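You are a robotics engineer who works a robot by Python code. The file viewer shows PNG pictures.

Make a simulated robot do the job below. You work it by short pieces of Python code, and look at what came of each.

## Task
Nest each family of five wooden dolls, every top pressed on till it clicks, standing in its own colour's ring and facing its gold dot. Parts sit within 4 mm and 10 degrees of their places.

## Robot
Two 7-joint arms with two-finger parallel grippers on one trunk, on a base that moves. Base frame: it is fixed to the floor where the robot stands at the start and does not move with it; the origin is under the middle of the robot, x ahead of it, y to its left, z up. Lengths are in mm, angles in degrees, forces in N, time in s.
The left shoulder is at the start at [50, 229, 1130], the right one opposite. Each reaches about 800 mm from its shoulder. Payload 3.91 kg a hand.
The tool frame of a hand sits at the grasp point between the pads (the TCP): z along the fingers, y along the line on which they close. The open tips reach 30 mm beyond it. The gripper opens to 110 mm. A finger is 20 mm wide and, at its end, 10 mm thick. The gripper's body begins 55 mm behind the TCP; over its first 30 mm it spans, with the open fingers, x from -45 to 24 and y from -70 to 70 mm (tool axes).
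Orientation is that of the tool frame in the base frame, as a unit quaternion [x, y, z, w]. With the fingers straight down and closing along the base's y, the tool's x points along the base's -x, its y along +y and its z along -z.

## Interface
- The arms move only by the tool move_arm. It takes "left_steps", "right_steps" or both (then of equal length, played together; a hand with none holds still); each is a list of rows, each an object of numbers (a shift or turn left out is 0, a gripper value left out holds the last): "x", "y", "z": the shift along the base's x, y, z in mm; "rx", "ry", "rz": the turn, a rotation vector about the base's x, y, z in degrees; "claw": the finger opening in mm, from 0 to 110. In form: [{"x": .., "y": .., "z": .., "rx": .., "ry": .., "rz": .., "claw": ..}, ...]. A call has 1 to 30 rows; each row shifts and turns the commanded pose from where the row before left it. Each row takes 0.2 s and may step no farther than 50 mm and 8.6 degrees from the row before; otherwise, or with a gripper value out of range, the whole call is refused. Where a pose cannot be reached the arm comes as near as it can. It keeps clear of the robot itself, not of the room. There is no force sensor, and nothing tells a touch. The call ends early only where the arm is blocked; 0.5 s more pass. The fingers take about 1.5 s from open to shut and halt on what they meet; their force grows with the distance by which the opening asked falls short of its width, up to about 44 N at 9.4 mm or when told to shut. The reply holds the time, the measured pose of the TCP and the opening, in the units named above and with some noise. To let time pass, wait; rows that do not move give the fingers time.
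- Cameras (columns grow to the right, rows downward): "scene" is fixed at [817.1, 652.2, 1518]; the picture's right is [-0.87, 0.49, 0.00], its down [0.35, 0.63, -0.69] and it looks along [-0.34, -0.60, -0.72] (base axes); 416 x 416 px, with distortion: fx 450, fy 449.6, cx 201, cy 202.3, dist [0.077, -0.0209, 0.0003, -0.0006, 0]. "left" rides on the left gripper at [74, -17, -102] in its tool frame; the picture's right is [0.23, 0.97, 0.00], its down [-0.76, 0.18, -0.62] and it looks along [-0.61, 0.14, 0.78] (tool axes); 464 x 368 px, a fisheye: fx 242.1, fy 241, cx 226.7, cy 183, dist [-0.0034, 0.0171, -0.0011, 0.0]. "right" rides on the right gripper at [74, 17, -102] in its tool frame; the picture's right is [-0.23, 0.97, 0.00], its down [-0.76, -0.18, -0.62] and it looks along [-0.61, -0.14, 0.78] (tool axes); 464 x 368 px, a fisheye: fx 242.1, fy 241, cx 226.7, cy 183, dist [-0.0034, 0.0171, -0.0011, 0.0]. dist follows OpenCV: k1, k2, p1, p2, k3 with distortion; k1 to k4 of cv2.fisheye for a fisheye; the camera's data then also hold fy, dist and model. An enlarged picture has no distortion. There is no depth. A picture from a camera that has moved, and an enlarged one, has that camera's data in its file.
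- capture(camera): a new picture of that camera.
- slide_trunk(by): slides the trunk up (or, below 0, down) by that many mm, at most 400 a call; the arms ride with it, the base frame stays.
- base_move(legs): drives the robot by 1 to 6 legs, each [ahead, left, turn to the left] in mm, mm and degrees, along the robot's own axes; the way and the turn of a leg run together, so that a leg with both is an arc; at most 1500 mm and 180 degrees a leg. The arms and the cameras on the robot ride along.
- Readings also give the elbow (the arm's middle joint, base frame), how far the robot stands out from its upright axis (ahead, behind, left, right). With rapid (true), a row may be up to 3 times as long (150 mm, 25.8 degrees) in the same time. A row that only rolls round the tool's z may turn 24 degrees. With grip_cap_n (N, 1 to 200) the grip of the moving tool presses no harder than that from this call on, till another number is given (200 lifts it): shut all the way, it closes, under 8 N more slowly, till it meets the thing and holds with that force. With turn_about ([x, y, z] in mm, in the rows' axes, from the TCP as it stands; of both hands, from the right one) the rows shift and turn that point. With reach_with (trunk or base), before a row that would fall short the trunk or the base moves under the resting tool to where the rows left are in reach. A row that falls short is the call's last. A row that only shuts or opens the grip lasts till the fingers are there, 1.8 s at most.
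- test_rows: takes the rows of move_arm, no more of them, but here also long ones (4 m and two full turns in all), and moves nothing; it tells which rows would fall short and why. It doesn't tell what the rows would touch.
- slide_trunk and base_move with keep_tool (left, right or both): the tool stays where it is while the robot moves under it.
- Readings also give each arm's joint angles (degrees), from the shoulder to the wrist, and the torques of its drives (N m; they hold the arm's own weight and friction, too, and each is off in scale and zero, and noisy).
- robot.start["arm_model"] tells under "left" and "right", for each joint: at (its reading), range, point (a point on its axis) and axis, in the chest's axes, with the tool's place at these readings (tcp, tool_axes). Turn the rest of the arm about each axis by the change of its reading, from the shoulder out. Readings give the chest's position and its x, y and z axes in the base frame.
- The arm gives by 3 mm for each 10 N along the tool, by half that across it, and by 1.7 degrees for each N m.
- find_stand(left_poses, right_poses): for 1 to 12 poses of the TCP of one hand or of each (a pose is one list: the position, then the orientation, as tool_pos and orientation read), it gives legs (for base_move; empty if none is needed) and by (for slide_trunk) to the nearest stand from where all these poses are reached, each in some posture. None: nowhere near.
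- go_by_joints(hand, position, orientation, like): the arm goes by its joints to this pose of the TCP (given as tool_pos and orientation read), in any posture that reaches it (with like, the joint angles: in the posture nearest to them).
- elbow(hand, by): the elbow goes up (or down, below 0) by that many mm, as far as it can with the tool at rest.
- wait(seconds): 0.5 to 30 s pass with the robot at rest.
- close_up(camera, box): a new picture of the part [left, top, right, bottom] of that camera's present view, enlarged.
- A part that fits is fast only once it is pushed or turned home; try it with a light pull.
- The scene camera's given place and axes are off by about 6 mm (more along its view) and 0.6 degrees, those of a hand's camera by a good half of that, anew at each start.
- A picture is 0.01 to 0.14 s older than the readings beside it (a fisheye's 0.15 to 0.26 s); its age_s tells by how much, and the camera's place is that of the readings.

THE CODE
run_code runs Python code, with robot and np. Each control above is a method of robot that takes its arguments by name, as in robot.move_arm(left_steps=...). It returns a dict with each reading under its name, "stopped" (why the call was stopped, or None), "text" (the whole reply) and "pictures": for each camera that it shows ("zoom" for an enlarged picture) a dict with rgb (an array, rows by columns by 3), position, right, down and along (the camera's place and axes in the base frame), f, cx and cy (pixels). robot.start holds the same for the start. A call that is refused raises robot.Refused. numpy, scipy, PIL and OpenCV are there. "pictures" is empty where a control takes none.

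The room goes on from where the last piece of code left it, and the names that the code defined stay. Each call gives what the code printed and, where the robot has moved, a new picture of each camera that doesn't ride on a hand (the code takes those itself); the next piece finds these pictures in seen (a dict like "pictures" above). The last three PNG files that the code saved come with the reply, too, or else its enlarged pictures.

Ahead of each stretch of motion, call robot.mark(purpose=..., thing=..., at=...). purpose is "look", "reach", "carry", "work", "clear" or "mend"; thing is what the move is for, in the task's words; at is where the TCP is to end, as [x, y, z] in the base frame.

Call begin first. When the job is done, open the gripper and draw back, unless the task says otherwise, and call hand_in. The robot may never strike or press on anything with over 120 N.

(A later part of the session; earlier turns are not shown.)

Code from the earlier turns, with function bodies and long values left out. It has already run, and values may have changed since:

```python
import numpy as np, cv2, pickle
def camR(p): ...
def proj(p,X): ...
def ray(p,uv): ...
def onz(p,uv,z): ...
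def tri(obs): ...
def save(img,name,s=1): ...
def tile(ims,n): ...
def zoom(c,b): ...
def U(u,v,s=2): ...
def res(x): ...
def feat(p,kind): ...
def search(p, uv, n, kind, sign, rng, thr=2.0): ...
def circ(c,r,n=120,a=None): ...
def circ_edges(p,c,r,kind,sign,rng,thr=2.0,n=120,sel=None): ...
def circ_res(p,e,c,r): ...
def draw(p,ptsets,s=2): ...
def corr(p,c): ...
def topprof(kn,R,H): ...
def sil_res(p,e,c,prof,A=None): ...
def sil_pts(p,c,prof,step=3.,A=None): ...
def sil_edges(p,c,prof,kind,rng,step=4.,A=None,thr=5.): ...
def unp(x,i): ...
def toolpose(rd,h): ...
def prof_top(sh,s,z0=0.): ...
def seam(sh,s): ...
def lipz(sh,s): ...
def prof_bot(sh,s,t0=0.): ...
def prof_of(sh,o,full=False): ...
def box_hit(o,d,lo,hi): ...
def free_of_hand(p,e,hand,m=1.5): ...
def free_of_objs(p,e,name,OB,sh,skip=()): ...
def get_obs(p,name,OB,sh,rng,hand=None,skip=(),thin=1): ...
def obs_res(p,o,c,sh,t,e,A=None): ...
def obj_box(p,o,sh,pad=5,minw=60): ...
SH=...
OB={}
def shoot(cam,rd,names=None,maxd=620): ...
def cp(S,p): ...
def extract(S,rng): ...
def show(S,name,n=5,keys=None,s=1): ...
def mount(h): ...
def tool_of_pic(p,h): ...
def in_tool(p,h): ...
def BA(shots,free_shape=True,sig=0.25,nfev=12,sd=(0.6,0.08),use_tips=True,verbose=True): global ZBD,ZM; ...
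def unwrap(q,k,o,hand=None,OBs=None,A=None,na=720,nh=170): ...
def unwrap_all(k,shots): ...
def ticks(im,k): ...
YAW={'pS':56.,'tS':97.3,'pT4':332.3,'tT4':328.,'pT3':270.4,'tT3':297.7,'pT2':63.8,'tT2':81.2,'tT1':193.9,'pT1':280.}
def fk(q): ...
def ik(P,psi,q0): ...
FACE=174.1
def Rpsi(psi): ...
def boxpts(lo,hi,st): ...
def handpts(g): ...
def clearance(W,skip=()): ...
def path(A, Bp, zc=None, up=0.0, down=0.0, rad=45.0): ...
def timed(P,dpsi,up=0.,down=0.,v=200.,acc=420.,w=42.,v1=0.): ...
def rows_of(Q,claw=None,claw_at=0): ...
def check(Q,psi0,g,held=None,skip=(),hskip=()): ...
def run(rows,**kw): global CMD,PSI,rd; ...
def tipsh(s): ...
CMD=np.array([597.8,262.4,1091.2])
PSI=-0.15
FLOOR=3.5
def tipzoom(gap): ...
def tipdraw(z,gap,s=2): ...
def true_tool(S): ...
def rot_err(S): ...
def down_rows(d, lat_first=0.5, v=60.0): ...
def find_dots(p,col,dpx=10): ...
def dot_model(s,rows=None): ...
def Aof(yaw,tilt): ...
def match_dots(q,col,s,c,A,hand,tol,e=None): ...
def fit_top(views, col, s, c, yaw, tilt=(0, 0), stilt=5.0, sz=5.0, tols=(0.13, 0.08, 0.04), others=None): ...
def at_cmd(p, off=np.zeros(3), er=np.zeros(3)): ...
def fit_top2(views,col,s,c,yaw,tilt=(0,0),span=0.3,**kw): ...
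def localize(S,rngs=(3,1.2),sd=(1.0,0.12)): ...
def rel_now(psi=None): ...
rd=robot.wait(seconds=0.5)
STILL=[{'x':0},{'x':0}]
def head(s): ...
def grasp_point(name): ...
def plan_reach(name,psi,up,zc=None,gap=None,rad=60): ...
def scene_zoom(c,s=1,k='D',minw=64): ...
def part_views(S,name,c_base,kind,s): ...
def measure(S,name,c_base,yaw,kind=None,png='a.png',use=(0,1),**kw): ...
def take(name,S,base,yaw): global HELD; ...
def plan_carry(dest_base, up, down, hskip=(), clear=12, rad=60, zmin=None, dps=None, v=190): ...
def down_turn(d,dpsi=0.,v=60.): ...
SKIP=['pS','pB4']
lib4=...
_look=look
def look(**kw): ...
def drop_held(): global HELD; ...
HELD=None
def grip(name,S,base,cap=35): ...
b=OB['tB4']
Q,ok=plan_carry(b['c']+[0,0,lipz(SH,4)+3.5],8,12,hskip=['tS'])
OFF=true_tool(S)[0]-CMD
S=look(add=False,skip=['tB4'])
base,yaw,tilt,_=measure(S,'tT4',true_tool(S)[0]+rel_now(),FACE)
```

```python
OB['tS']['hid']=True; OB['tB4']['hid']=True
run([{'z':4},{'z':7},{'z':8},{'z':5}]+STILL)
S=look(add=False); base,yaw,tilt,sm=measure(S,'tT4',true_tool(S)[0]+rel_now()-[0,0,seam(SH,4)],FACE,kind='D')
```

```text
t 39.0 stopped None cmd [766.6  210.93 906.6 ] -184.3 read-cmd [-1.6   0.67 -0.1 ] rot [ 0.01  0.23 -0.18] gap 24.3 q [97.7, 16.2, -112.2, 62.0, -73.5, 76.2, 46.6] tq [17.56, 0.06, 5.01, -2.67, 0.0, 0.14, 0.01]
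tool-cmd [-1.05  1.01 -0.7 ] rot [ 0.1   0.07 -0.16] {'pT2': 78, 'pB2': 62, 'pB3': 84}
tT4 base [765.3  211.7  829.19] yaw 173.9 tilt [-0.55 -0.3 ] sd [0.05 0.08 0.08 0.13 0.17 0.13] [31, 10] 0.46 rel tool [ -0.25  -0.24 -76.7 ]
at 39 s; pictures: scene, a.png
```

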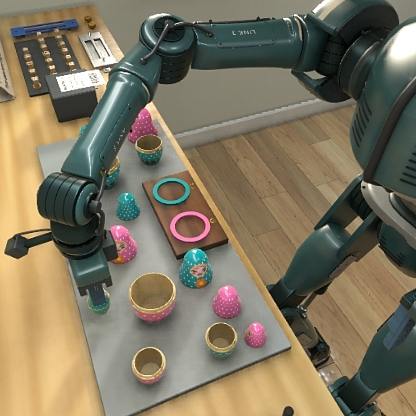

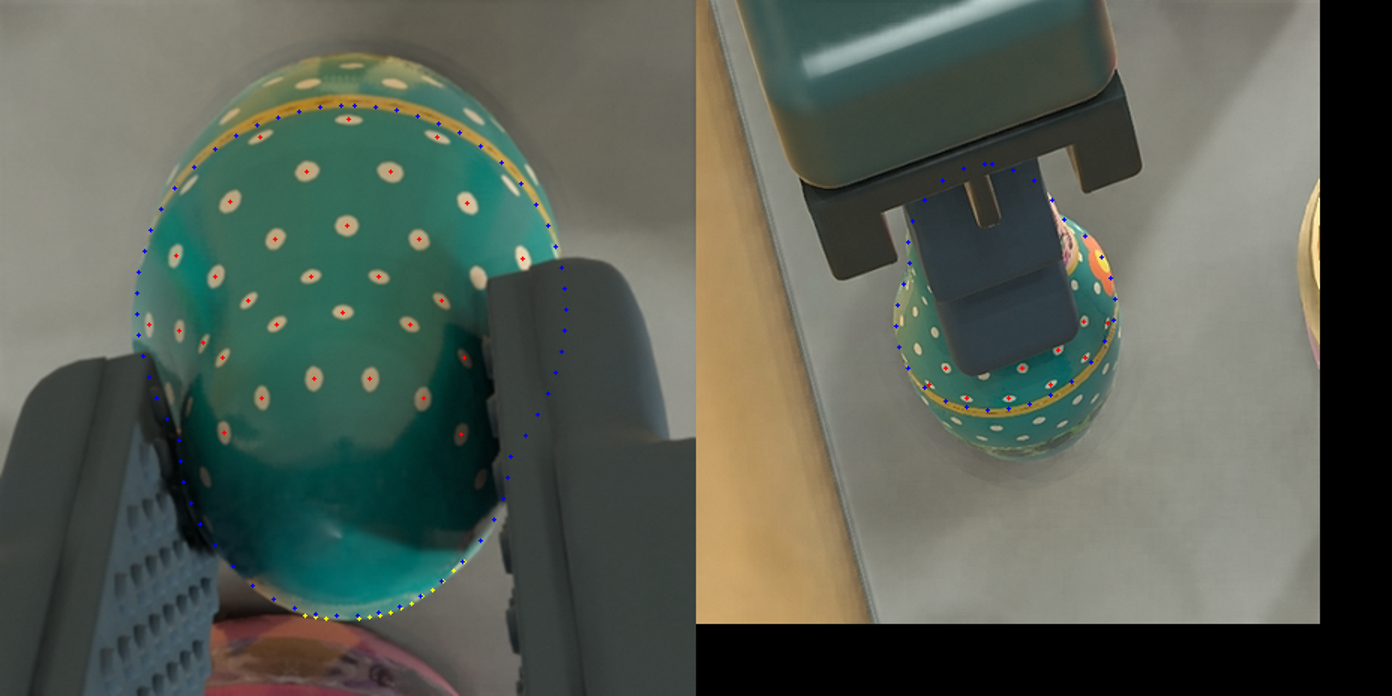

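```python
def closed(name,S,base,yaw):
    o=OB[name]; o['k']='D'; o['ep']=1; o['fz']=True
    HELD.update(rel=base-true_tool(S)[0],psi=PSI,yaw=yaw)
closed('tT4',S,base,yaw)
def to_mouth(bn,depth=12):
    global S,base,yaw,b,OFF
    b=OB[bn]; name=HELD['name']
    Q,ok=plan_carry(b['c']+[0,0,lipz(SH,b['s'])-depth],2,depth+8,hskip=[bn],rad=70)
    if not ok: return
    robot.mark(purpose='carry',thing=THING[name]+' doll',at=[float(v) for v in b['c']+[0,0,FLOOR]-HELD['rel']])
    run(rows_of(Q)+STILL)
    S=look(); base,yaw,tilt,_=measure(S,name,true_tool(S)[0]+rel_now(),FACE); show(S,'c.png',4)
    HELD.update(rel=base-true_tool(S)[0],psi=PSI,yaw=yaw); OFF=true_tool(S)[0]-CMD
    print('to floor',b['c']+[0,0,FLOOR]-base)
THING={c+'T'+str(s):n+' '+col for c,col in(('p','pink'),('t','teal')) for s,n in((4,'fourth'),(3,'third'),(2,'second'),(1,'largest'))}
OFF=np.array([-0.5,0.4,-0.7])
to_mouth('tB3')
```

```text
rows 11 zc 969 turn 0.2 psi end -184.1 clear ((34.7, 'tB3', 11.0), (14.4, 'pB1', 3.5))
every row is in reach
t 41.7 stopped None cmd [618.16 363.48 917.49] -184.1 read-cmd [-0.26  0.02  0.21] rot [-0.12 -0.11  0.07] gap 24.3 q [104.0, 5.1, -111.3, 88.3, -74.7, 71.1, 81.8] tq [14.78, 1.93, 5.81, -2.28, -0.02, 0.09, -0.01]
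tool-cmd [-0.96  0.86 -0.71] rot [-0.11 -0.04  0.06] {'pT3': 119, 'pT4': 34, 'tT2': 102, 'pB1': 51, 'tB3': 40, 'pR': 116}
tT4 base [617.45 364.12 840.41] yaw 173.6 tilt [-0.44 -0.55] sd [0.06 0.08 0.1  0.18 0.16 0.15] [31, 19] 0.77 rel tool [  0.26  -0.21 -76.36]
to floor [ -0.04  -0.48 -25.53]
at 42 s; pictures: scene, a.png, c.png
```

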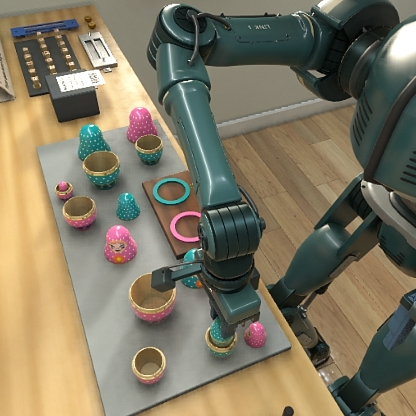

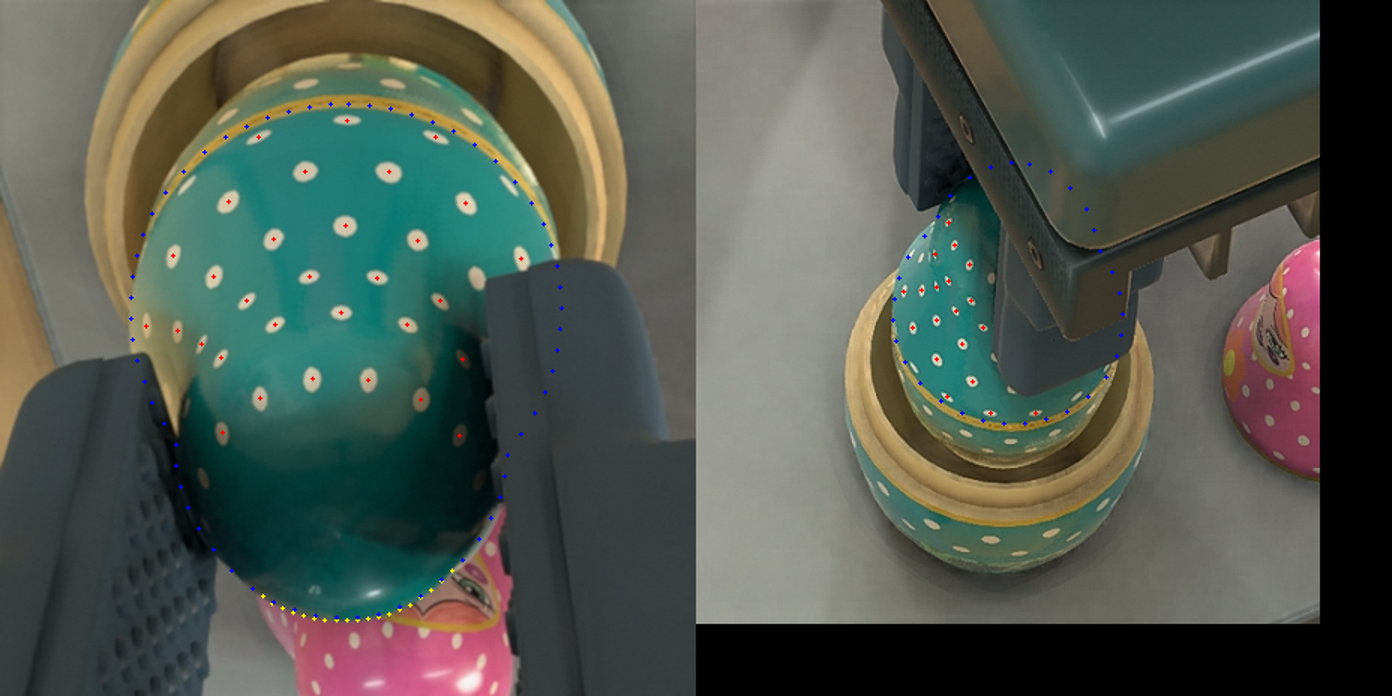

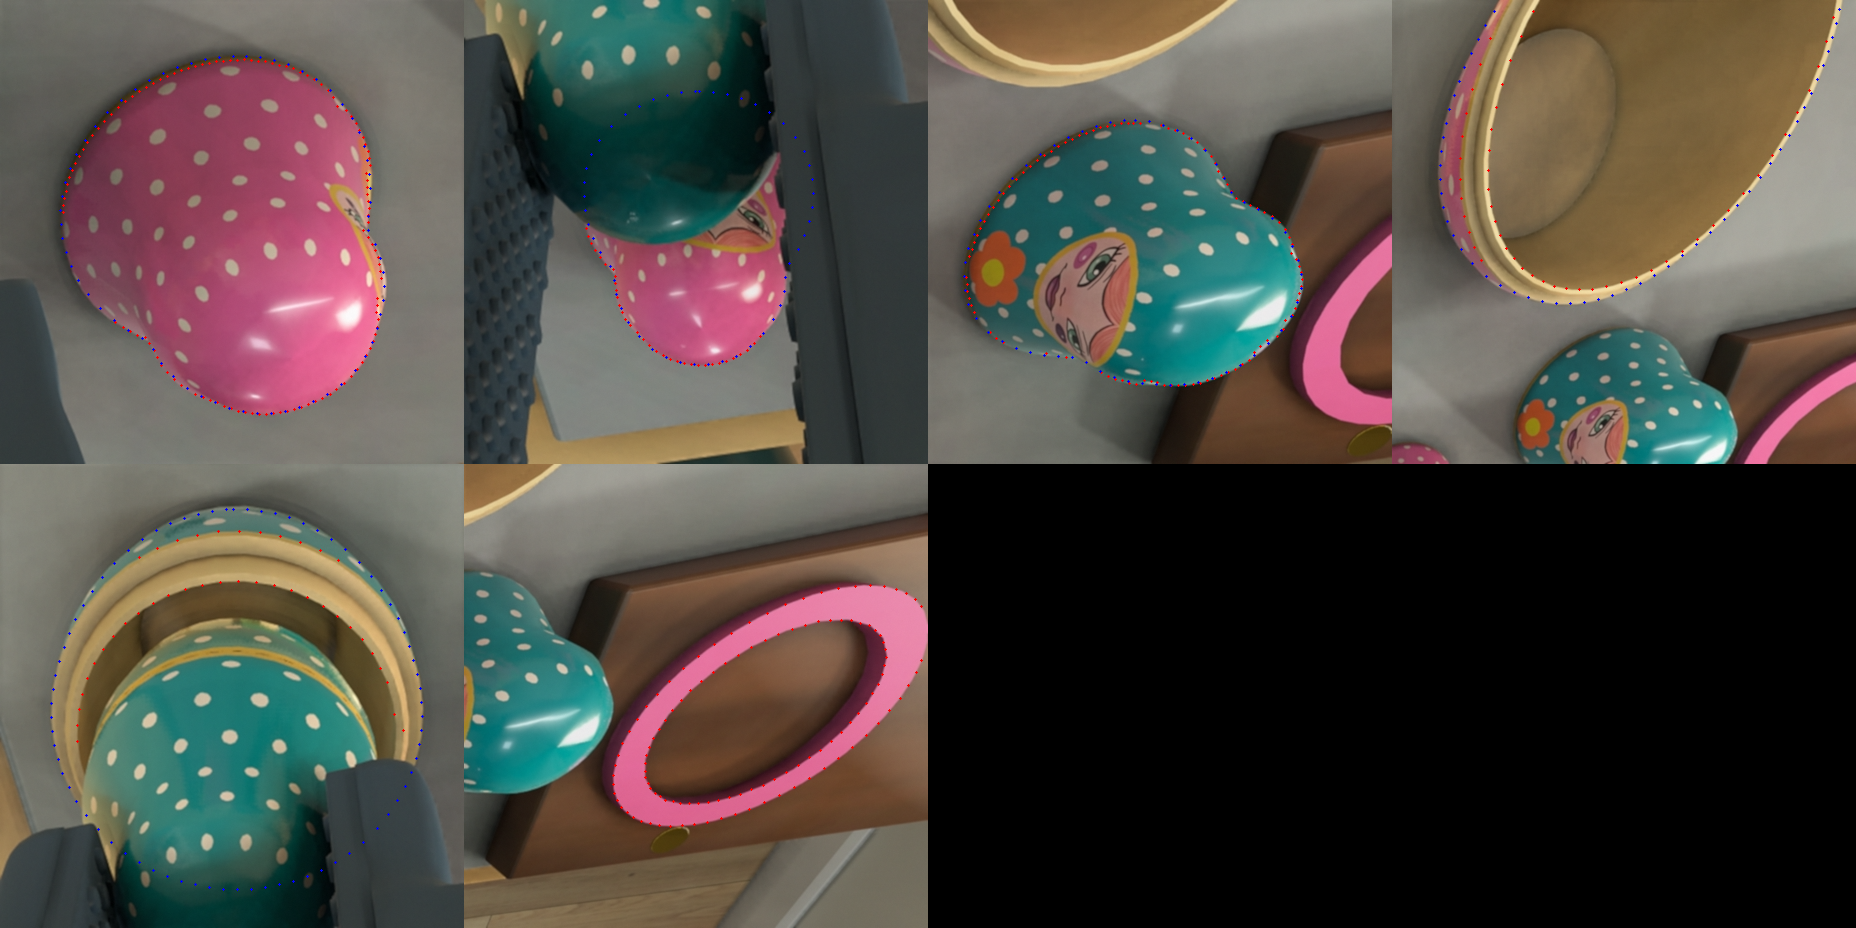

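```python
def set_down(bn,z0=None,extra=0.2,tol=1.1):
    global S,base
    b=OB[bn]; name=HELD['name']; z0=FLOOR if z0 is None else z0; goal=b['c']+[0,0,z0]
    d=goal-base+[0,0,extra]; dp=FACE-yaw
    run(down_turn(d,dp if abs(dp)>0.8 else 0.)+STILL)
    S=look(add=False); base=true_tool(S)[0]+rel_now(); d=base-goal; print('base - floor centre',d)
    if np.hypot(*d[:2])>2.5 or abs(d[2])>2: print('NOT RELEASED'); return
    rows=[]
    if np.hypot(*d[:2])>tol or d[2]>0.9:
        run([{'x':float(-d[0]),'y':float(-d[1]),'z':float(-max(d[2]-0.1,0))},{'x':0}]); base=goal.copy()
    release(bn,np.r_[base[:2],goal[2]])
def release(bn,c):
    global S
    name=HELD['name']; s=OB[name]['s']
    robot.mark(purpose='clear',thing=THING[name]+' doll',at=[float(v) for v in CMD+[0,0,0.82*SH['R'][s-1]+6]])
    run([{'claw':round(head(s)+14)}])
    drop_held(); OB[name].update(hid=False,c=c); OB[bn]['inner']=name
    S=look(add=False); OB[name]['c'],y,tl,_=measure(S,name,c,FACE,kind='D',stilt=2,sz=1); print('off centre',OB[name]['c']-OB[bn]['c'])
set_down('tB3')
```

```text
t 43.0 stopped None cmd [618.12 362.99 892.16] -184.1 read-cmd [-0.62 -0.09 -1.16] rot [-0.12 -0.11  0.07] gap 24.3 q [101.6, 4.5, -113.0, 87.8, -76.8, 68.9, 82.3] tq [14.81, 1.52, 5.75, -2.02, -0.06, 0.01, -0.01]
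tool-cmd [-1.01  0.69 -0.29] rot [-0.14 -0.08  0.1 ] {'pT3': 88, 'tT2': 92, 'pB1': 74, 'tB3': 18, 'pR': 75}
base - floor centre [-0.05 -0.17  0.62]
t 43.8 stopped None cmd [618.12 362.99 892.16] -184.1 read-cmd [-0.62 -0.09 -1.16] rot [-0.12 -0.11  0.07] gap 40.3 q [101.6, 4.5, -113.0, 87.8, -76.8, 68.9, 82.3] tq [14.3, 1.39, 5.75, -2.19, -0.02, 0.14, 0.01]
tool-cmd [-0.92  0.81 -0.05] rot [-0.1  -0.11  0.1 ] {'pT3': 68, 'pT4': 57, 'tT2': 97, 'pB1': 74, 'tB3': 44, 'pR': 76}
tT4 base [617.46 363.37 815.8 ] yaw 174.1 tilt [-0.04 -0.62] sd [0.06 0.08 0.08 0.17 0.15 0.15] [35, 19] 0.62 rel tool [  0.26  -0.43 -76.32]
off centre [ 0.04 -0.27  4.41]
at 44 s; pictures: scene, a.png
```

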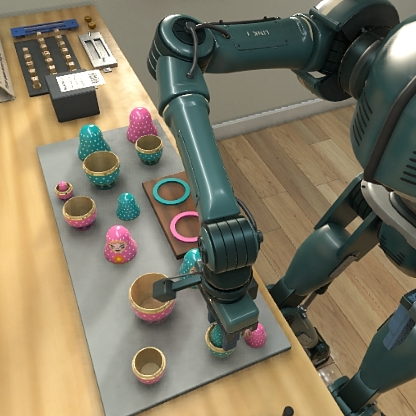

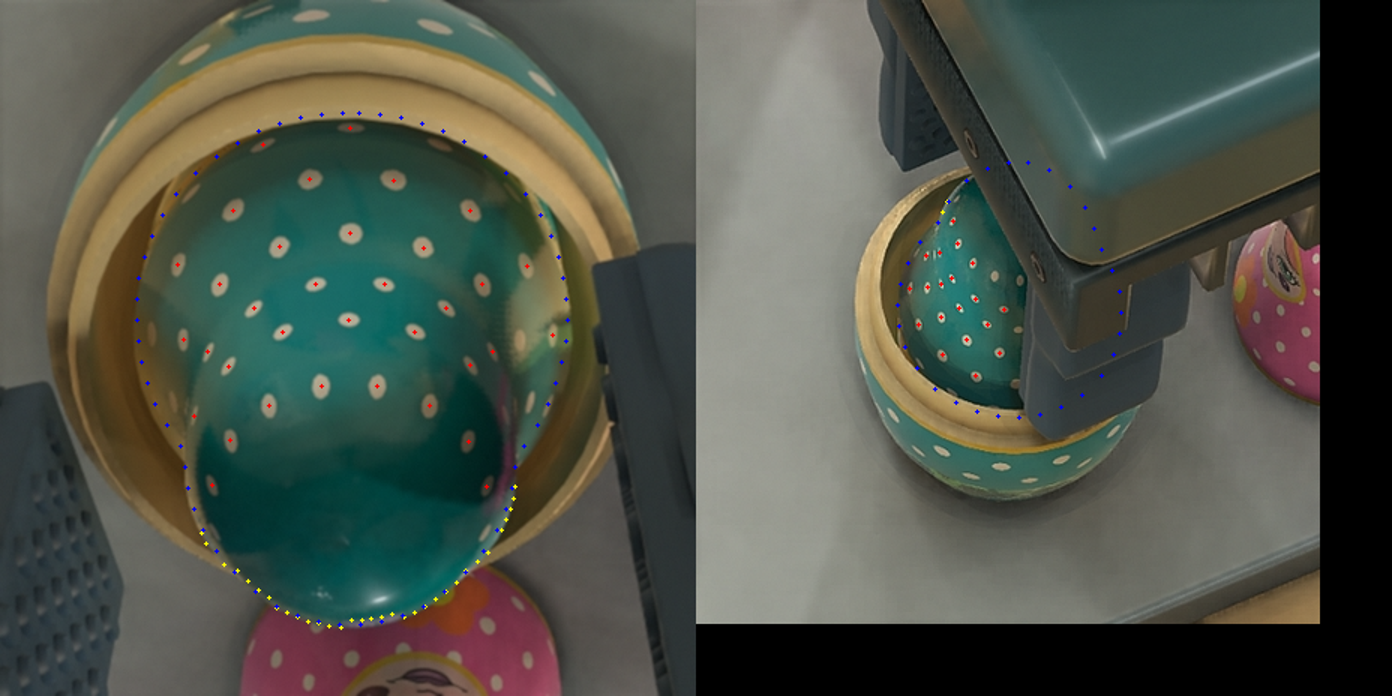

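```python
FLOOR=4.0
def fetch(name,psi,skip,up=None):
    global S,base,yaw,tilt,SKIP,OFF
    SKIP=skip; up=0.82*SH['R'][OB[skip[0]]['s']-1]+5 if up is None else up
    Q,gap=plan_reach(name,psi,up); t=robot.test_rows(right_steps=rows_of(Q))['text']; print(t)
    if not t.startswith('every'): return False
    if check(Q+np.r_[OFF,0],PSI,gap,skip=[name]+skip)[0][0]<7: print('too near'); return False
    robot.mark(purpose='reach',thing=THING[name]+' top',at=[float(v) for v in grasp_point(name)])
    run(rows_of(Q,claw=gap,claw_at=3)+STILL)
    S=look(); base,yaw,tilt,_=measure(S,name,OB[name]['c'],YAW[name],png='b.png'); OFF=true_tool(S)[0]-CMD
    if np.linalg.norm(base-OB[name]['c'])>2: print('moved?'); return False
    grip(name,S,base)
    S=look(skip=[name],add=False); base,yaw,tilt,_=measure(S,name,base,yaw,png='b.png'); take(name,S,base,yaw)
    return True
OFF=np.array([-0.7,0.6,-0.5])
fetch('pT4',-222,['tT4','tB3'])
```

```text
rows 8 zc 922.1668125270966 gap 42 clear all (7.8, 'tT4', 0.0) others (28.6, 'pT3', 8.0)
every row is in reach
t 45.9 stopped None cmd [558.51 375.81 862.02] -222.0 read-cmd [ 1.29 -0.41 -1.02] rot [ 0.07 -0.15  0.06] gap 42.4 q [103.8, 0.5, -119.1, 97.5, -78.5, 60.1, 132.2] tq [13.94, 1.54, 5.12, -1.84, -0.04, 0.09, -0.03]
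tool-cmd [-0.12  0.   -1.92] rot [ 0.17 -0.19  0.14] {'pT3': 126, 'pT4': 136, 'tB3': 53}
pT4 base [558.25 375.78 812.39] yaw 331.6 tilt [-0.17 -0.09] sd [0.1  0.11 0.27 0.17 0.18 0.18] [26, 0] 0.31 rel tool [ -0.15  -0.03 -47.71]
centre by [-0.15 -0.03  2.42]
t 47.0 stopped None cmd [558.36 375.78 864.44] -222.0 read-cmd [ 0.04 -0.98 -0.64] rot [ 0.07 -0.15  0.16] gap 24.4 q [104.2, 0.6, -118.7, 97.7, -78.2, 60.4, 132.1] tq [13.42, 1.92, 5.28, -1.98, -0.01, 0.15, 0.0]
tool-cmd [-0.42  0.2  -1.09] rot [ 0.2  -0.24  0.19] {'pT3': 129, 'tB3': 52}
pT4 base [558.33 375.89 812.01] yaw 331.4 tilt [-0.16 -0.38] sd [0.13 0.16 0.37 0.25 0.22 0.21] [16, 0] 0.22 rel tool [  0.39  -0.09 -51.33]
at 47 s; pictures: scene, b.png
```

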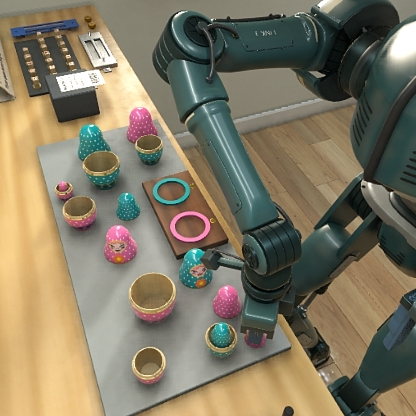

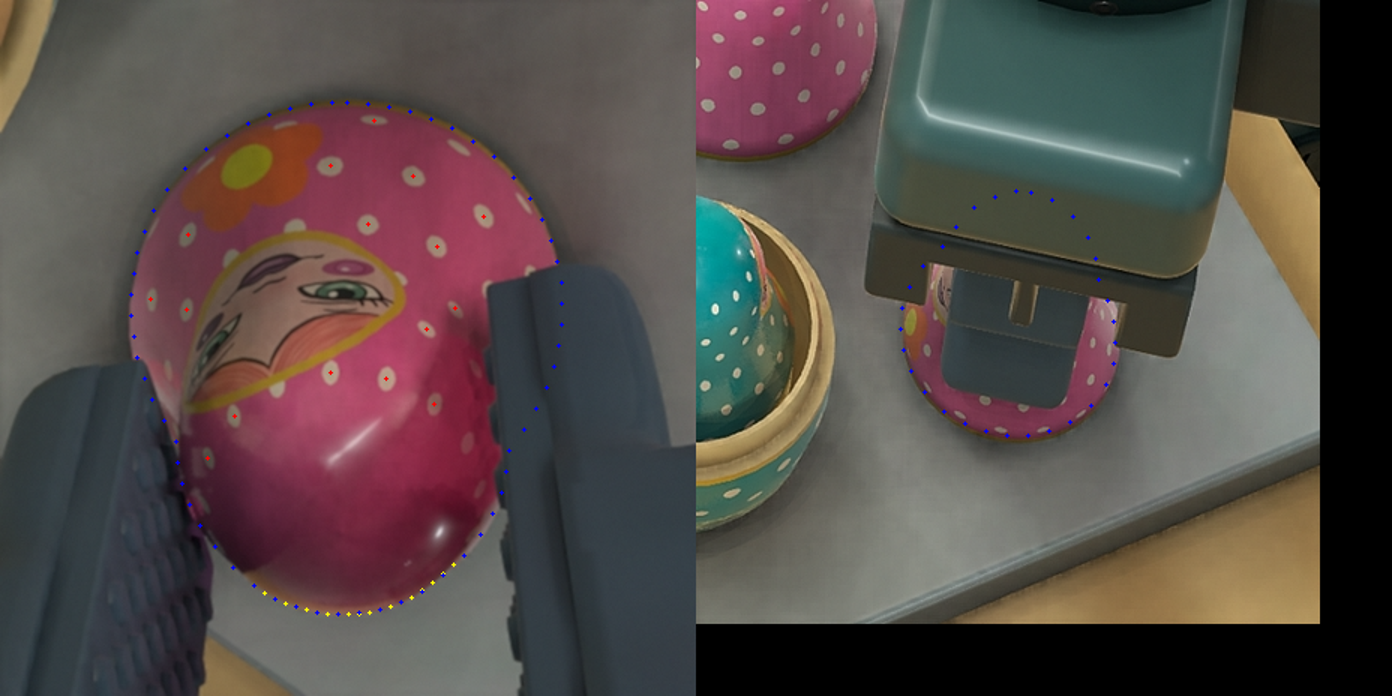

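```python
HELD['rel']=np.array([0.1,-0.05,-51.9])
def run_still(rows):
    global rd
    if len(rows)<=28: return run(rows+STILL)
    run(rows); rd=robot.wait(seconds=0.5)
def to_lip(bn,dps=None):
    global S,base,yaw,b,OFF
    b=OB[bn]; name=HELD['name']; s=b['s']; inn=b['inner']
    apex=FLOOR+(SH['hs'][0]+SH['ht'][0])*SH['R'][s]; dn=apex-lipz(SH,s)-3.5+4
    Q,ok=plan_carry(b['c']+[0,0,lipz(SH,s)+3.5],8,dn,hskip=[inn,bn],dps=dps,rad=70)
    if not ok or len(Q)>31: return False
    robot.mark(purpose='carry',thing=THING[name]+' top',at=[float(v) for v in b['c']+[0,0,seam(SH,s)-HELD['rel'][2]]])
    run_still(rows_of(Q))
    S=look(); base,yaw,tilt,_=measure(S,name,true_tool(S)[0]+rel_now(),FACE); show(S,'c.png',4)
    HELD.update(rel=base-true_tool(S)[0],psi=PSI,yaw=yaw); OFF=true_tool(S)[0]-CMD
    print('to seat',b['c']+[0,0,seam(SH,s)]-base); return True
OFF=np.array([-0.2,0.3,-0.7])
to_lip('pB4',dps=FACE+360-331.5)
```

```text
rows 29 zc 938 turn 202.6 psi end -19.4 clear ((18.1, 'tB3', 0.0), (12.9, 'pT2', 17.0))
every row is in reach
t 53.2 stopped None cmd [735.13 -97.02 898.58] -19.4 read-cmd [-1.43 -0.08 -0.58] rot [-0.09  0.13 -0.18] gap 24.4 q [97.2, 51.3, -111.0, 64.3, -79.1, 78.4, -149.6] tq [14.2, -0.6, 5.22, -2.06, 0.03, 0.08, -0.05]
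tool-cmd [-1.03  1.31 -0.28] rot [-0.02  0.19 -0.19] {'tT1': 92, 'pB2': 68, 'pB4': 15, 'tB1': 50}
pT4 base [734.05 -95.83 845.85] yaw 173.6 tilt [0.3  0.65] sd [0.08 0.1  0.07 0.2  0.19 0.18] [18, 16] 0.59 rel tool [ -0.05  -0.12 -52.46]
to seat [ 0.77 -0.88 -8.66]
at 54 s; pictures: scene, a.png, c.png
```

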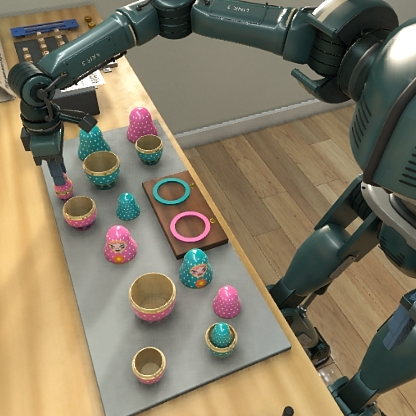

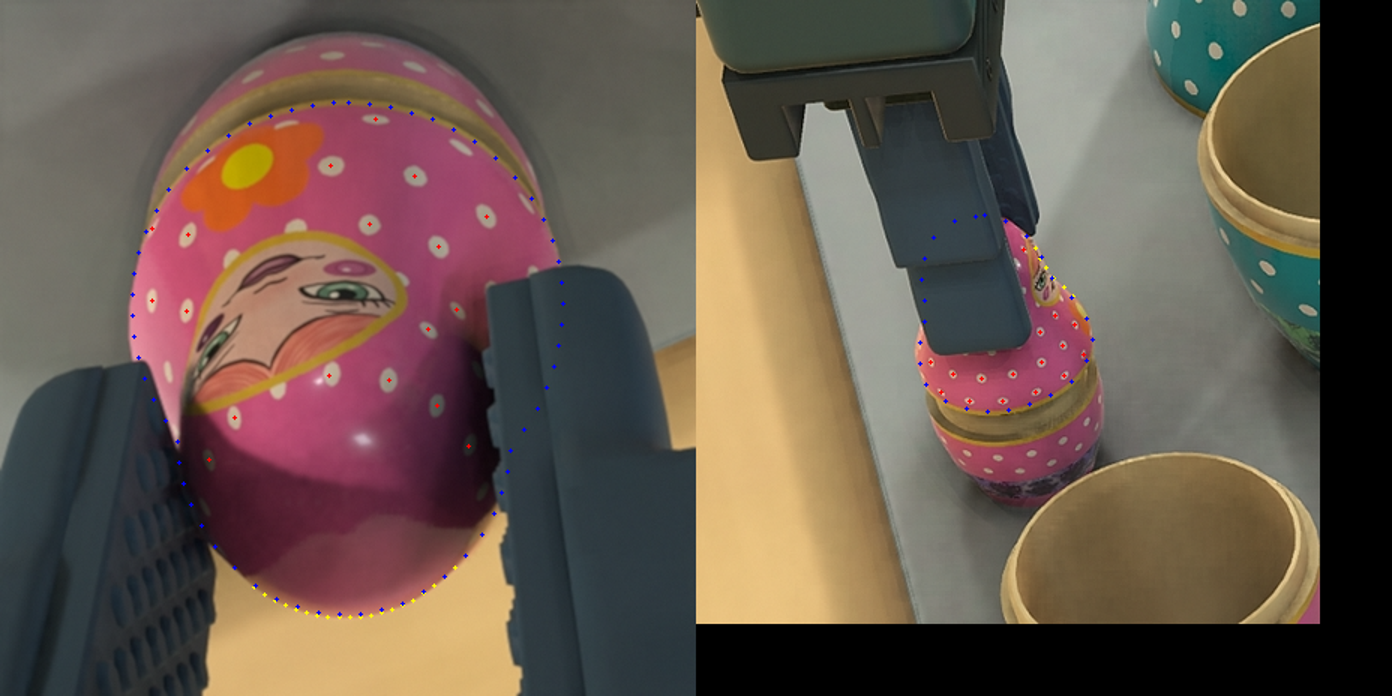

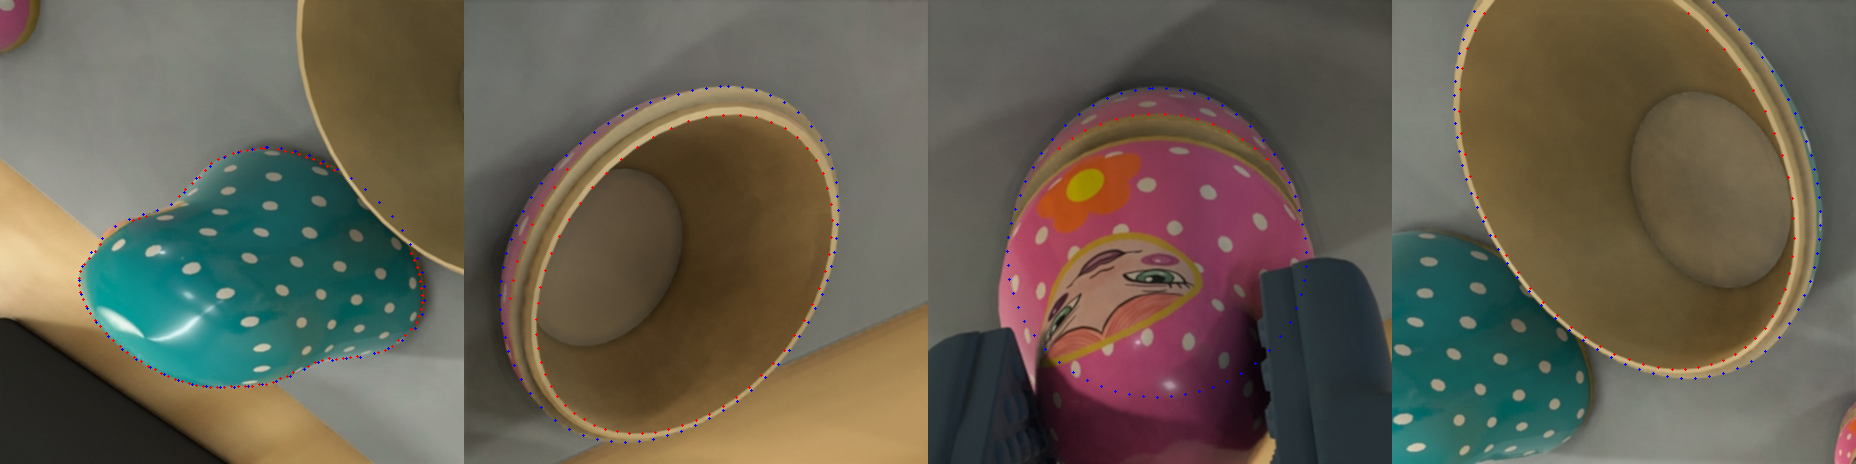

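```python
def press(bn,over=6.5):
    global S,base,yaw
    b=OB[bn]; name=HELD['name']; s=b['s']; d=b['c']+[0,0,seam(SH,s)]-base; dp=FACE-yaw
    robot.mark(purpose='work',thing=THING[name]+' top',at=[float(v) for v in b['c']+[0,0,seam(SH,s)-HELD['rel'][2]]])
    rest=float(d[2]-over+1); n=int(np.ceil(-rest/2.8))
    run([{'x':float(d[0]),'y':float(d[1]),'z':-1,'rz':float(dp) if abs(dp)>0.8 else 0.}]+[{'z':rest/n}]*n+STILL)
    S=look(add=False,skip=[bn]); base,yaw,tilt,_=measure(S,name,true_tool(S)[0]+rel_now(),FACE,png='b.png')
    d=b['c']+[0,0,seam(SH,s)]-base; print('to seat',d); return d
def pull(bn):
    global S,base,yaw
    b=OB[bn]; name=HELD['name']; s=b['s']; OB[b['inner']]['hid']=True; b['hid']=True
    run([{'z':4},{'z':6},{'z':6},{'z':4}]+STILL)
    S=look(add=False); base,yaw,tilt,sm=measure(S,name,true_tool(S)[0]+rel_now()-[0,0,seam(SH,s)],FACE,kind='D')
d=press('pB4')
if d[2]>-0.3: pull('pB4')
```

```text
t 55.5 stopped None cmd [735.9  -97.9  883.42] -19.4 read-cmd [1.1  1.5  6.28] rot [-0.3  -0.41  0.17] gap 24.4 q [95.9, 51.0, -110.9, 63.8, -79.7, 76.9, -149.8] tq [8.46, -0.73, 2.26, -0.51, 0.51, -0.18, -0.06]
tool-cmd [-0.51  2.15  6.17] rot [-0.35 -0.37 -0.14] {'tT1': 92, 'pB2': 70, 'tB1': 50}
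pT4 base [735.68 -96.01 836.76] yaw 174.0 tilt [0.49 0.85] sd [0.08 0.11 0.07 0.22 0.2  0.19] [17, 17] 0.79 rel tool [  0.29  -0.25 -52.82]
to seat [-0.86 -0.71  0.42]
t 56.8 stopped None cmd [735.9  -97.9  903.42] -19.4 read-cmd [ 0.2  -0.    0.58] rot [-0.23  0.04  0.29] gap 24.4 q [97.4, 51.4, -110.3, 64.3, -79.5, 79.0, -149.9] tq [14.67, -1.1, 5.11, -2.13, -0.01, 0.12, -0.03]
tool-cmd [-1.16  1.59 -0.54] rot [-0.08 -0.01  0.18] {'tT1': 89, 'pB2': 68, 'tB1': 49}
pT4 base [734.23 -96.58 824.86] yaw 173.4 tilt [0.09 0.97] sd [0.08 0.11 0.09 0.24 0.21 0.2 ] [17, 14] 0.41 rel tool [ -0.52  -0.28 -78.03]
at 57 s; pictures: scene, b.png, a.png
```

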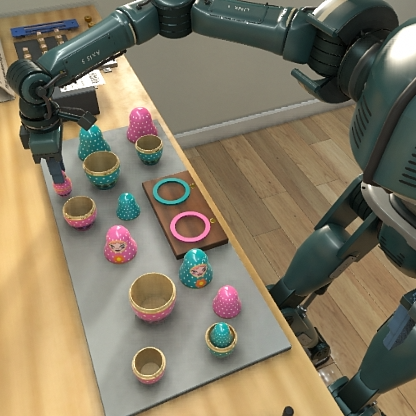

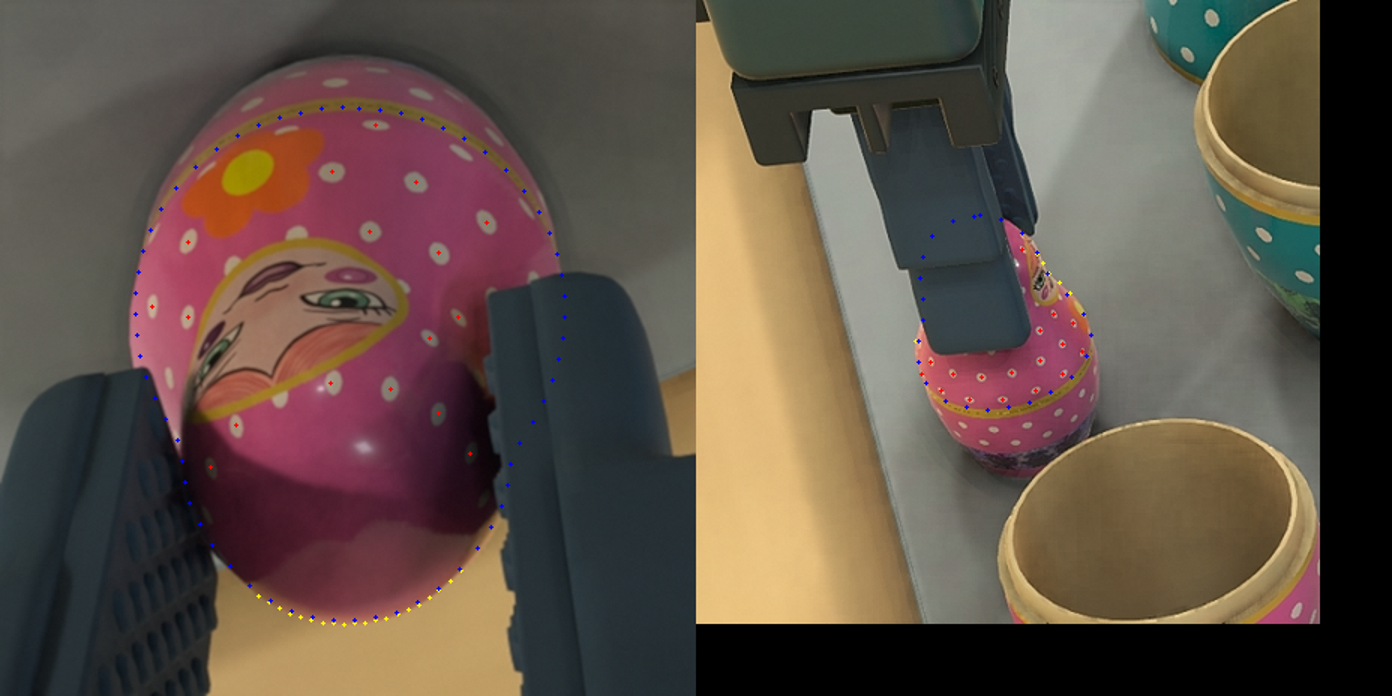

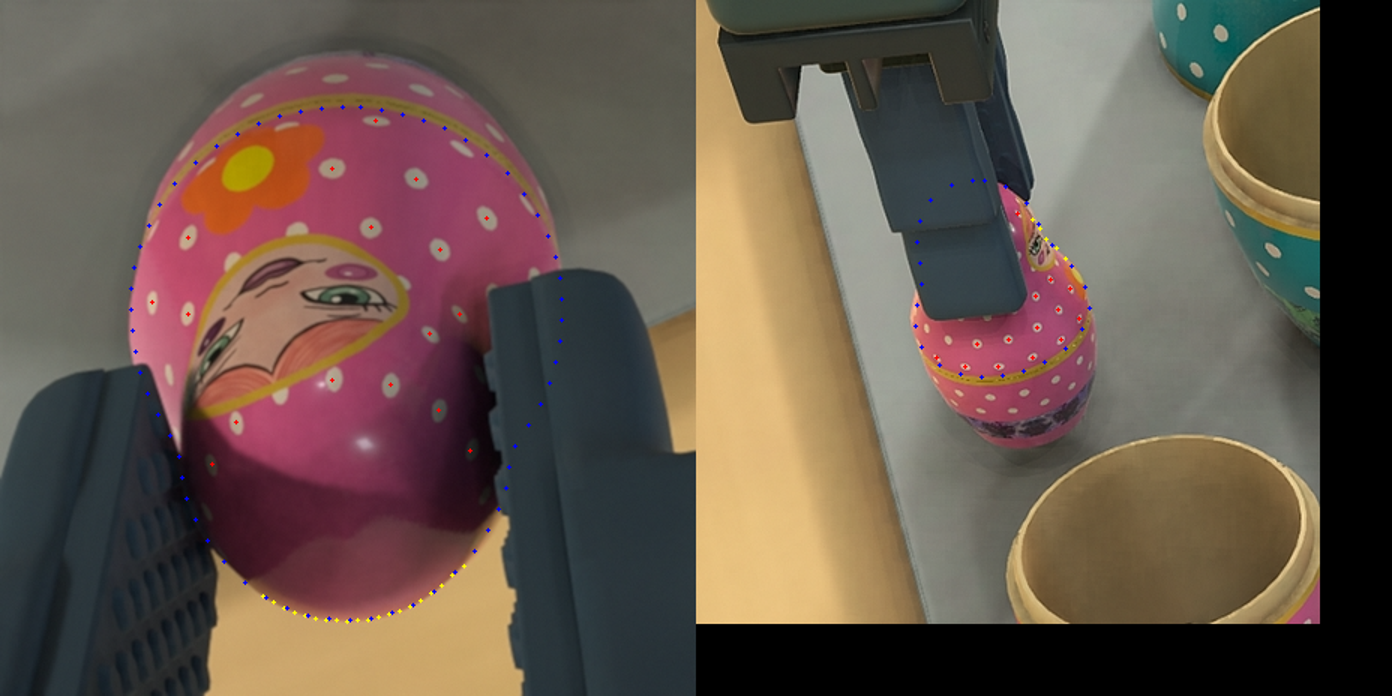

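```python
closed('pT4',S,base,yaw); OFF=np.array([-0.7,0.7,-0.6])
to_mouth('pB3')
d=OB['pB3']['c']-base
if np.hypot(*d[:2])<3: set_down('pB3')
```

```text
rows 17 zc 963 turn 0.7 psi end -18.7 clear ((36.0, 'pB3', 17.0), (13.3, 'pB1', 11.5))
every row is in reach
t 60.7 stopped None cmd [736.23 346.29 918.72] -18.7 read-cmd [-1.23  2.41 -0.42] rot [-0.02 -0.11 -0.17] gap 24.4 q [95.0, -0.8, -105.3, 54.9, -76.9, 80.4, -107.5] tq [17.11, 0.98, 4.92, -2.05, 0.03, 0.13, 0.01]
tool-cmd [-1.12  3.36 -1.59] rot [ 0.03  0.02 -0.02] {'tT2': 106, 'pB1': 80, 'pB3': 39}
pT4 base [734.03 350.13 840.3 ] yaw 174.4 tilt [0.37 0.96] sd [0.15 0.12 0.36 0.24 0.2  0.2 ] [18, 0] 0.2 rel tool [ -1.08   0.48 -76.83]
to floor [  0.98  -3.42 -24.92]
at 61 s; pictures: scene, a.png, c.png
```

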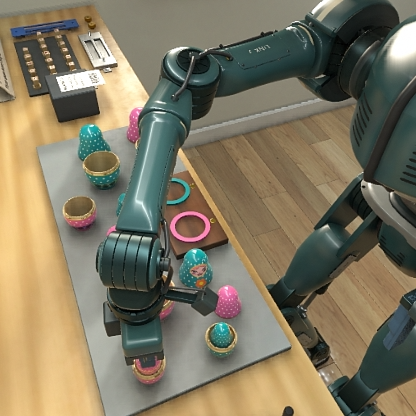

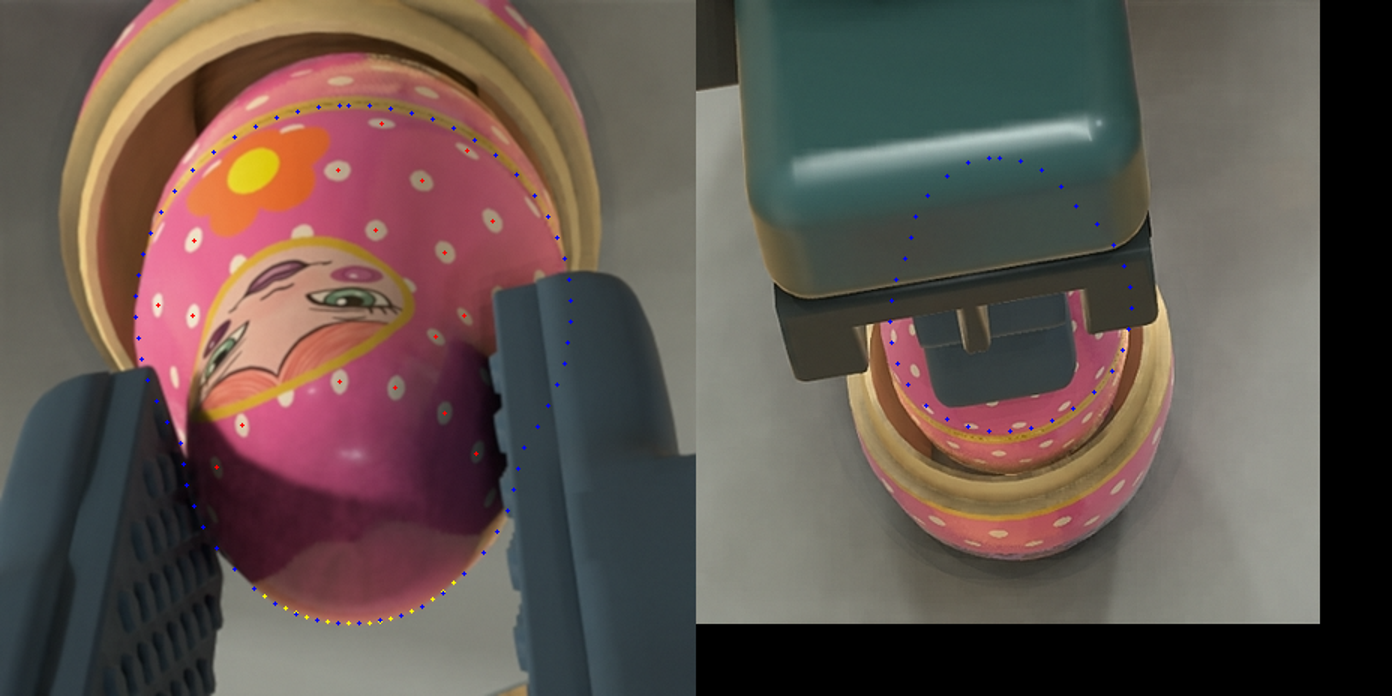

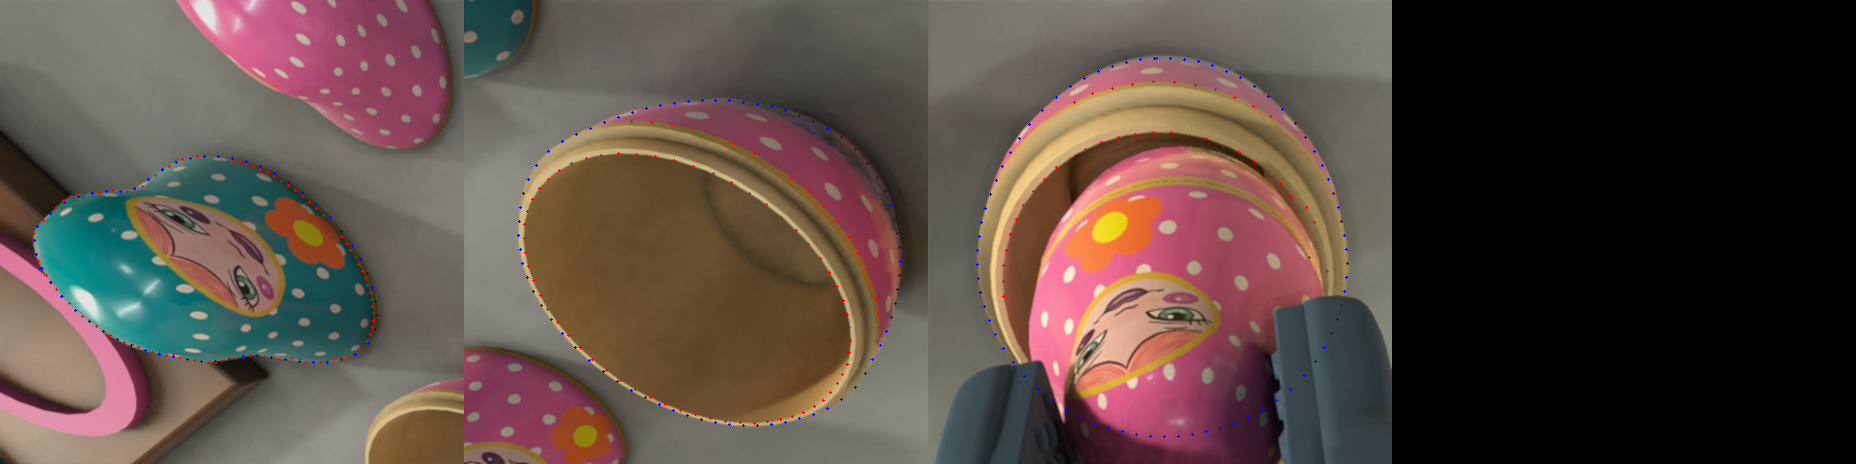

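```python
def measure(S,name,c_base,yaw,kind=None,png='a.png',use=(0,1),**kw):
    o=OB[name]; s=o['s']; kind=kind or o['k']; z0=seam(SH,s) if kind=='D' else 0
    V=part_views(S,name,c_base,kind,s)
    x,inf=fit_top2([V[i] for i in use],name[0],s,c_base+[0,0,z0],yaw,**kw)
    if inf['n'][-1]<6 or len(use)<2:
        kw['sz']=0.05; q=V[0][0]; d=x[:3]-q['position']; c=x[:3]+d*(c_base[2]+z0-x[2])/d[2]
        x,inf=fit_top([V[0]],name[0],s,c,x[3],x[4:],tols=(0.06,0.04),**kw); use=(0,); print('(one view)')
    A=Aof(x[3],x[4:]); base=x[:3]-A@[0,0,z0]
    print(name,'base',base,'yaw',x[3].round(1),'tilt',x[4:],inf['n'],round(inf['med'],2),'rel tool',base-true_tool(S)[0])
    if png: save(tile(inf['ims']+[V[i][0]['rgb'] for i in(0,1) if i not in use],2),png,1.25)
    return base,x[3],x[4:],x[:3]
base,yaw,tilt,_=measure(S,'pT4',true_tool(S)[0]+[-0.5,-0.28,-78.0],FACE)
HELD.update(rel=base-true_tool(S)[0],psi=PSI,yaw=yaw)
_dr=down_rows
def down_rows(d,lat_first=0.3,v=60.): return _dr(d,lat_first,v)
set_down('pB3')
```

```text
(one view)
pT4 base [734.25 349.99 839.16] yaw 174.5 tilt [0.57 1.24] [17] 0.41 rel tool [ -0.86   0.34 -77.97]
t 61.8 stopped None cmd [736.98 343.01 895.15] -18.7 read-cmd [-0.48  2.59 -0.55] rot [-0.02 -0.11 -0.17] gap 24.4 q [92.8, -0.6, -106.2, 54.8, -78.1, 78.4, -107.7] tq [16.87, 0.69, 4.8, -1.8, 0.01, 0.13, -0.01]
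tool-cmd [-1.27  3.48 -1.19] rot [ 0.01  0.04 -0.06] {'tT2': 98, 'pB1': 80, 'pB3': 21}
base - floor centre [-0.15  0.12  0.6 ]
t 62.4 stopped None cmd [736.98 343.01 895.15] -18.7 read-cmd [-0.48  2.59 -0.55] rot [-0.02 -0.11 -0.17] gap 40.4 q [92.8, -0.6, -106.3, 54.8, -78.1, 78.4, -107.7] tq [16.6, 0.58, 4.69, -1.98, 0.0, 0.12, -0.01]
tool-cmd [-1.33  3.52 -1.24] rot [ 0.   -0.   -0.04] {'tT2': 98, 'pB1': 80, 'pB3': 54}
(one view)
pT4 base [735.01 346.2  815.41] yaw 174.4 tilt [-0.25  0.65] [16] 0.57 rel tool [ -0.64  -0.33 -78.49]
off centre [-0.   -0.51  4.03]
at 62 s; pictures: scene, a.png
```

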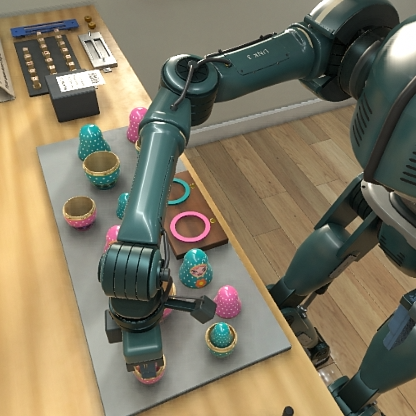

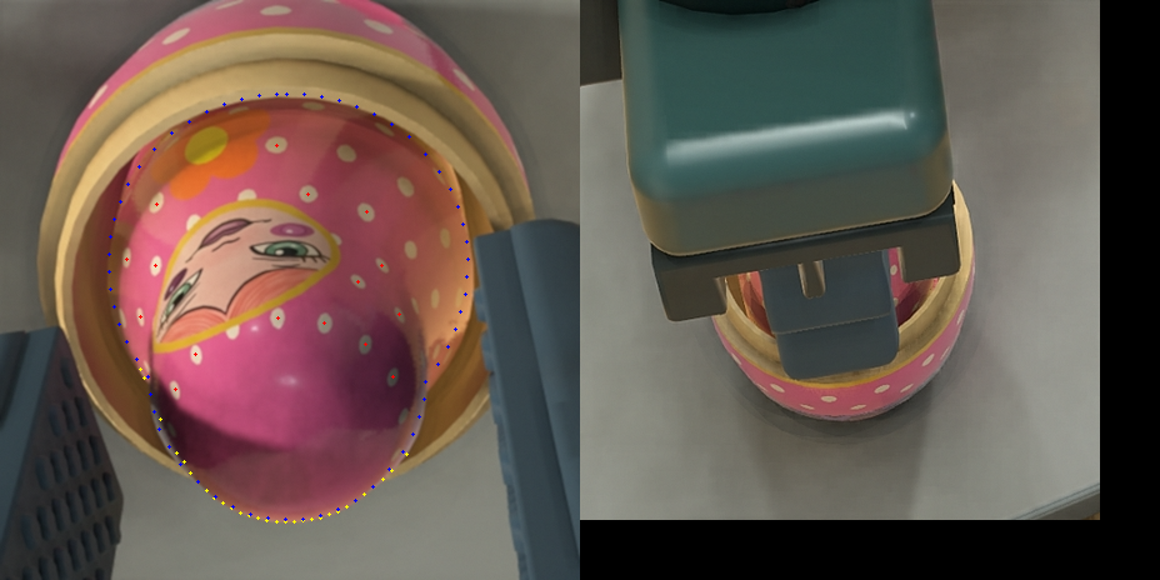

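```python
def grip(name,S,base,cap=35):
    d=base+(grasp_point(name)-OB[name]['c'])-true_tool(S)[0]; print('centre by',d)
    rows=[] if np.hypot(*d[:2])<1.3 and abs(d[2])<1.6 else [{'x':float(d[0]),'y':float(d[1]),'z':float(d[2])}]
    run(rows+[{'claw':0}],grip_cap_n=cap)
OFF=np.array([-0.7,1.8,-1.3])
if fetch('pT3',-20,['pT4','pB3']) and np.abs(tilt).max()<2:
    OFF=np.array([-0.9,1.8,-1.0]); to_lip('pB3')
```

```text
rows 9 zc 925.1552960323553 gap 51 clear all (7.7, 'pT3', 9.0) others (16.4, 'tB3', 8.0)
every row is in reach
t 64.7 stopped None cmd [569.09 300.87 870.31] -20.0 read-cmd [-1.09  2.13 -0.21] rot [0.  0.  0.3] gap 51.2 q [99.5, 16.8, -113.3, 106.6, -86.7, 67.9, -73.1] tq [13.84, 1.33, 5.82, -1.14, 0.09, 0.14, -0.05]
tool-cmd [-1.35  2.55 -1.13] rot [-0.08  0.08  0.17] {'pT3': 138, 'tB3': 41, 'pR': 76}
(one view)
pT3 base [568.34 302.73 811.4 ] yaw 270.2 tilt [0.04 0.04] [40] 0.29 rel tool [  0.6   -0.69 -57.78]
centre by [ 0.6  -0.69 -0.15]
t 65.8 stopped None cmd [569.09 300.87 870.31] -20.0 read-cmd [-0.99  2.13 -0.11] rot [ 0.11 -0.02  0.3 ] gap 34.3 q [99.6, 16.8, -113.3, 106.6, -86.7, 67.9, -73.1] tq [13.34, 0.83, 5.74, -1.23, 0.01, 0.11, 0.01]
tool-cmd [-1.3   2.69 -0.75] rot [-0.05  0.08  0.18] {'tT2': 47, 'tB3': 56, 'pR': 76}
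pT3 base [568.61 303.2  811.68] yaw 270.2 tilt [ 0.16 -0.08] [34, 10] 0.3 rel tool [  0.82  -0.36 -57.89]
rows 15 zc 947 turn -96.1 psi end -116.1 clear ((12.4, 'pT4', 15.0), (16.7, 'tT4', 6.0))
every row is in reach
t 69.3 stopped None cmd [736.35 345.69 914.48] -116.1 read-cmd [-1.05  1.61 -0.18] rot [-0.16  0.04  0.09] gap 34.3 q [98.1, -1.8, -112.5, 55.1, -70.1, 76.6, -11.3] tq [16.97, 1.53, 4.57, -2.86, 0.06, 0.1, -0.05]
tool-cmd [-0.58  2.68 -0.64] rot [-0.2   0.03  0.1 ] {'pB3': 12, 'tB3': 67}
pT3 base [735.31 347.32 855.45] yaw 174.1 tilt [-0.28 -0.31] [33, 40] 0.76 rel tool [ -0.45  -1.04 -58.38]
to seat [-0.31 -0.62 -8.66]
at 69 s; pictures: scene, b.png, a.png, c.png
```

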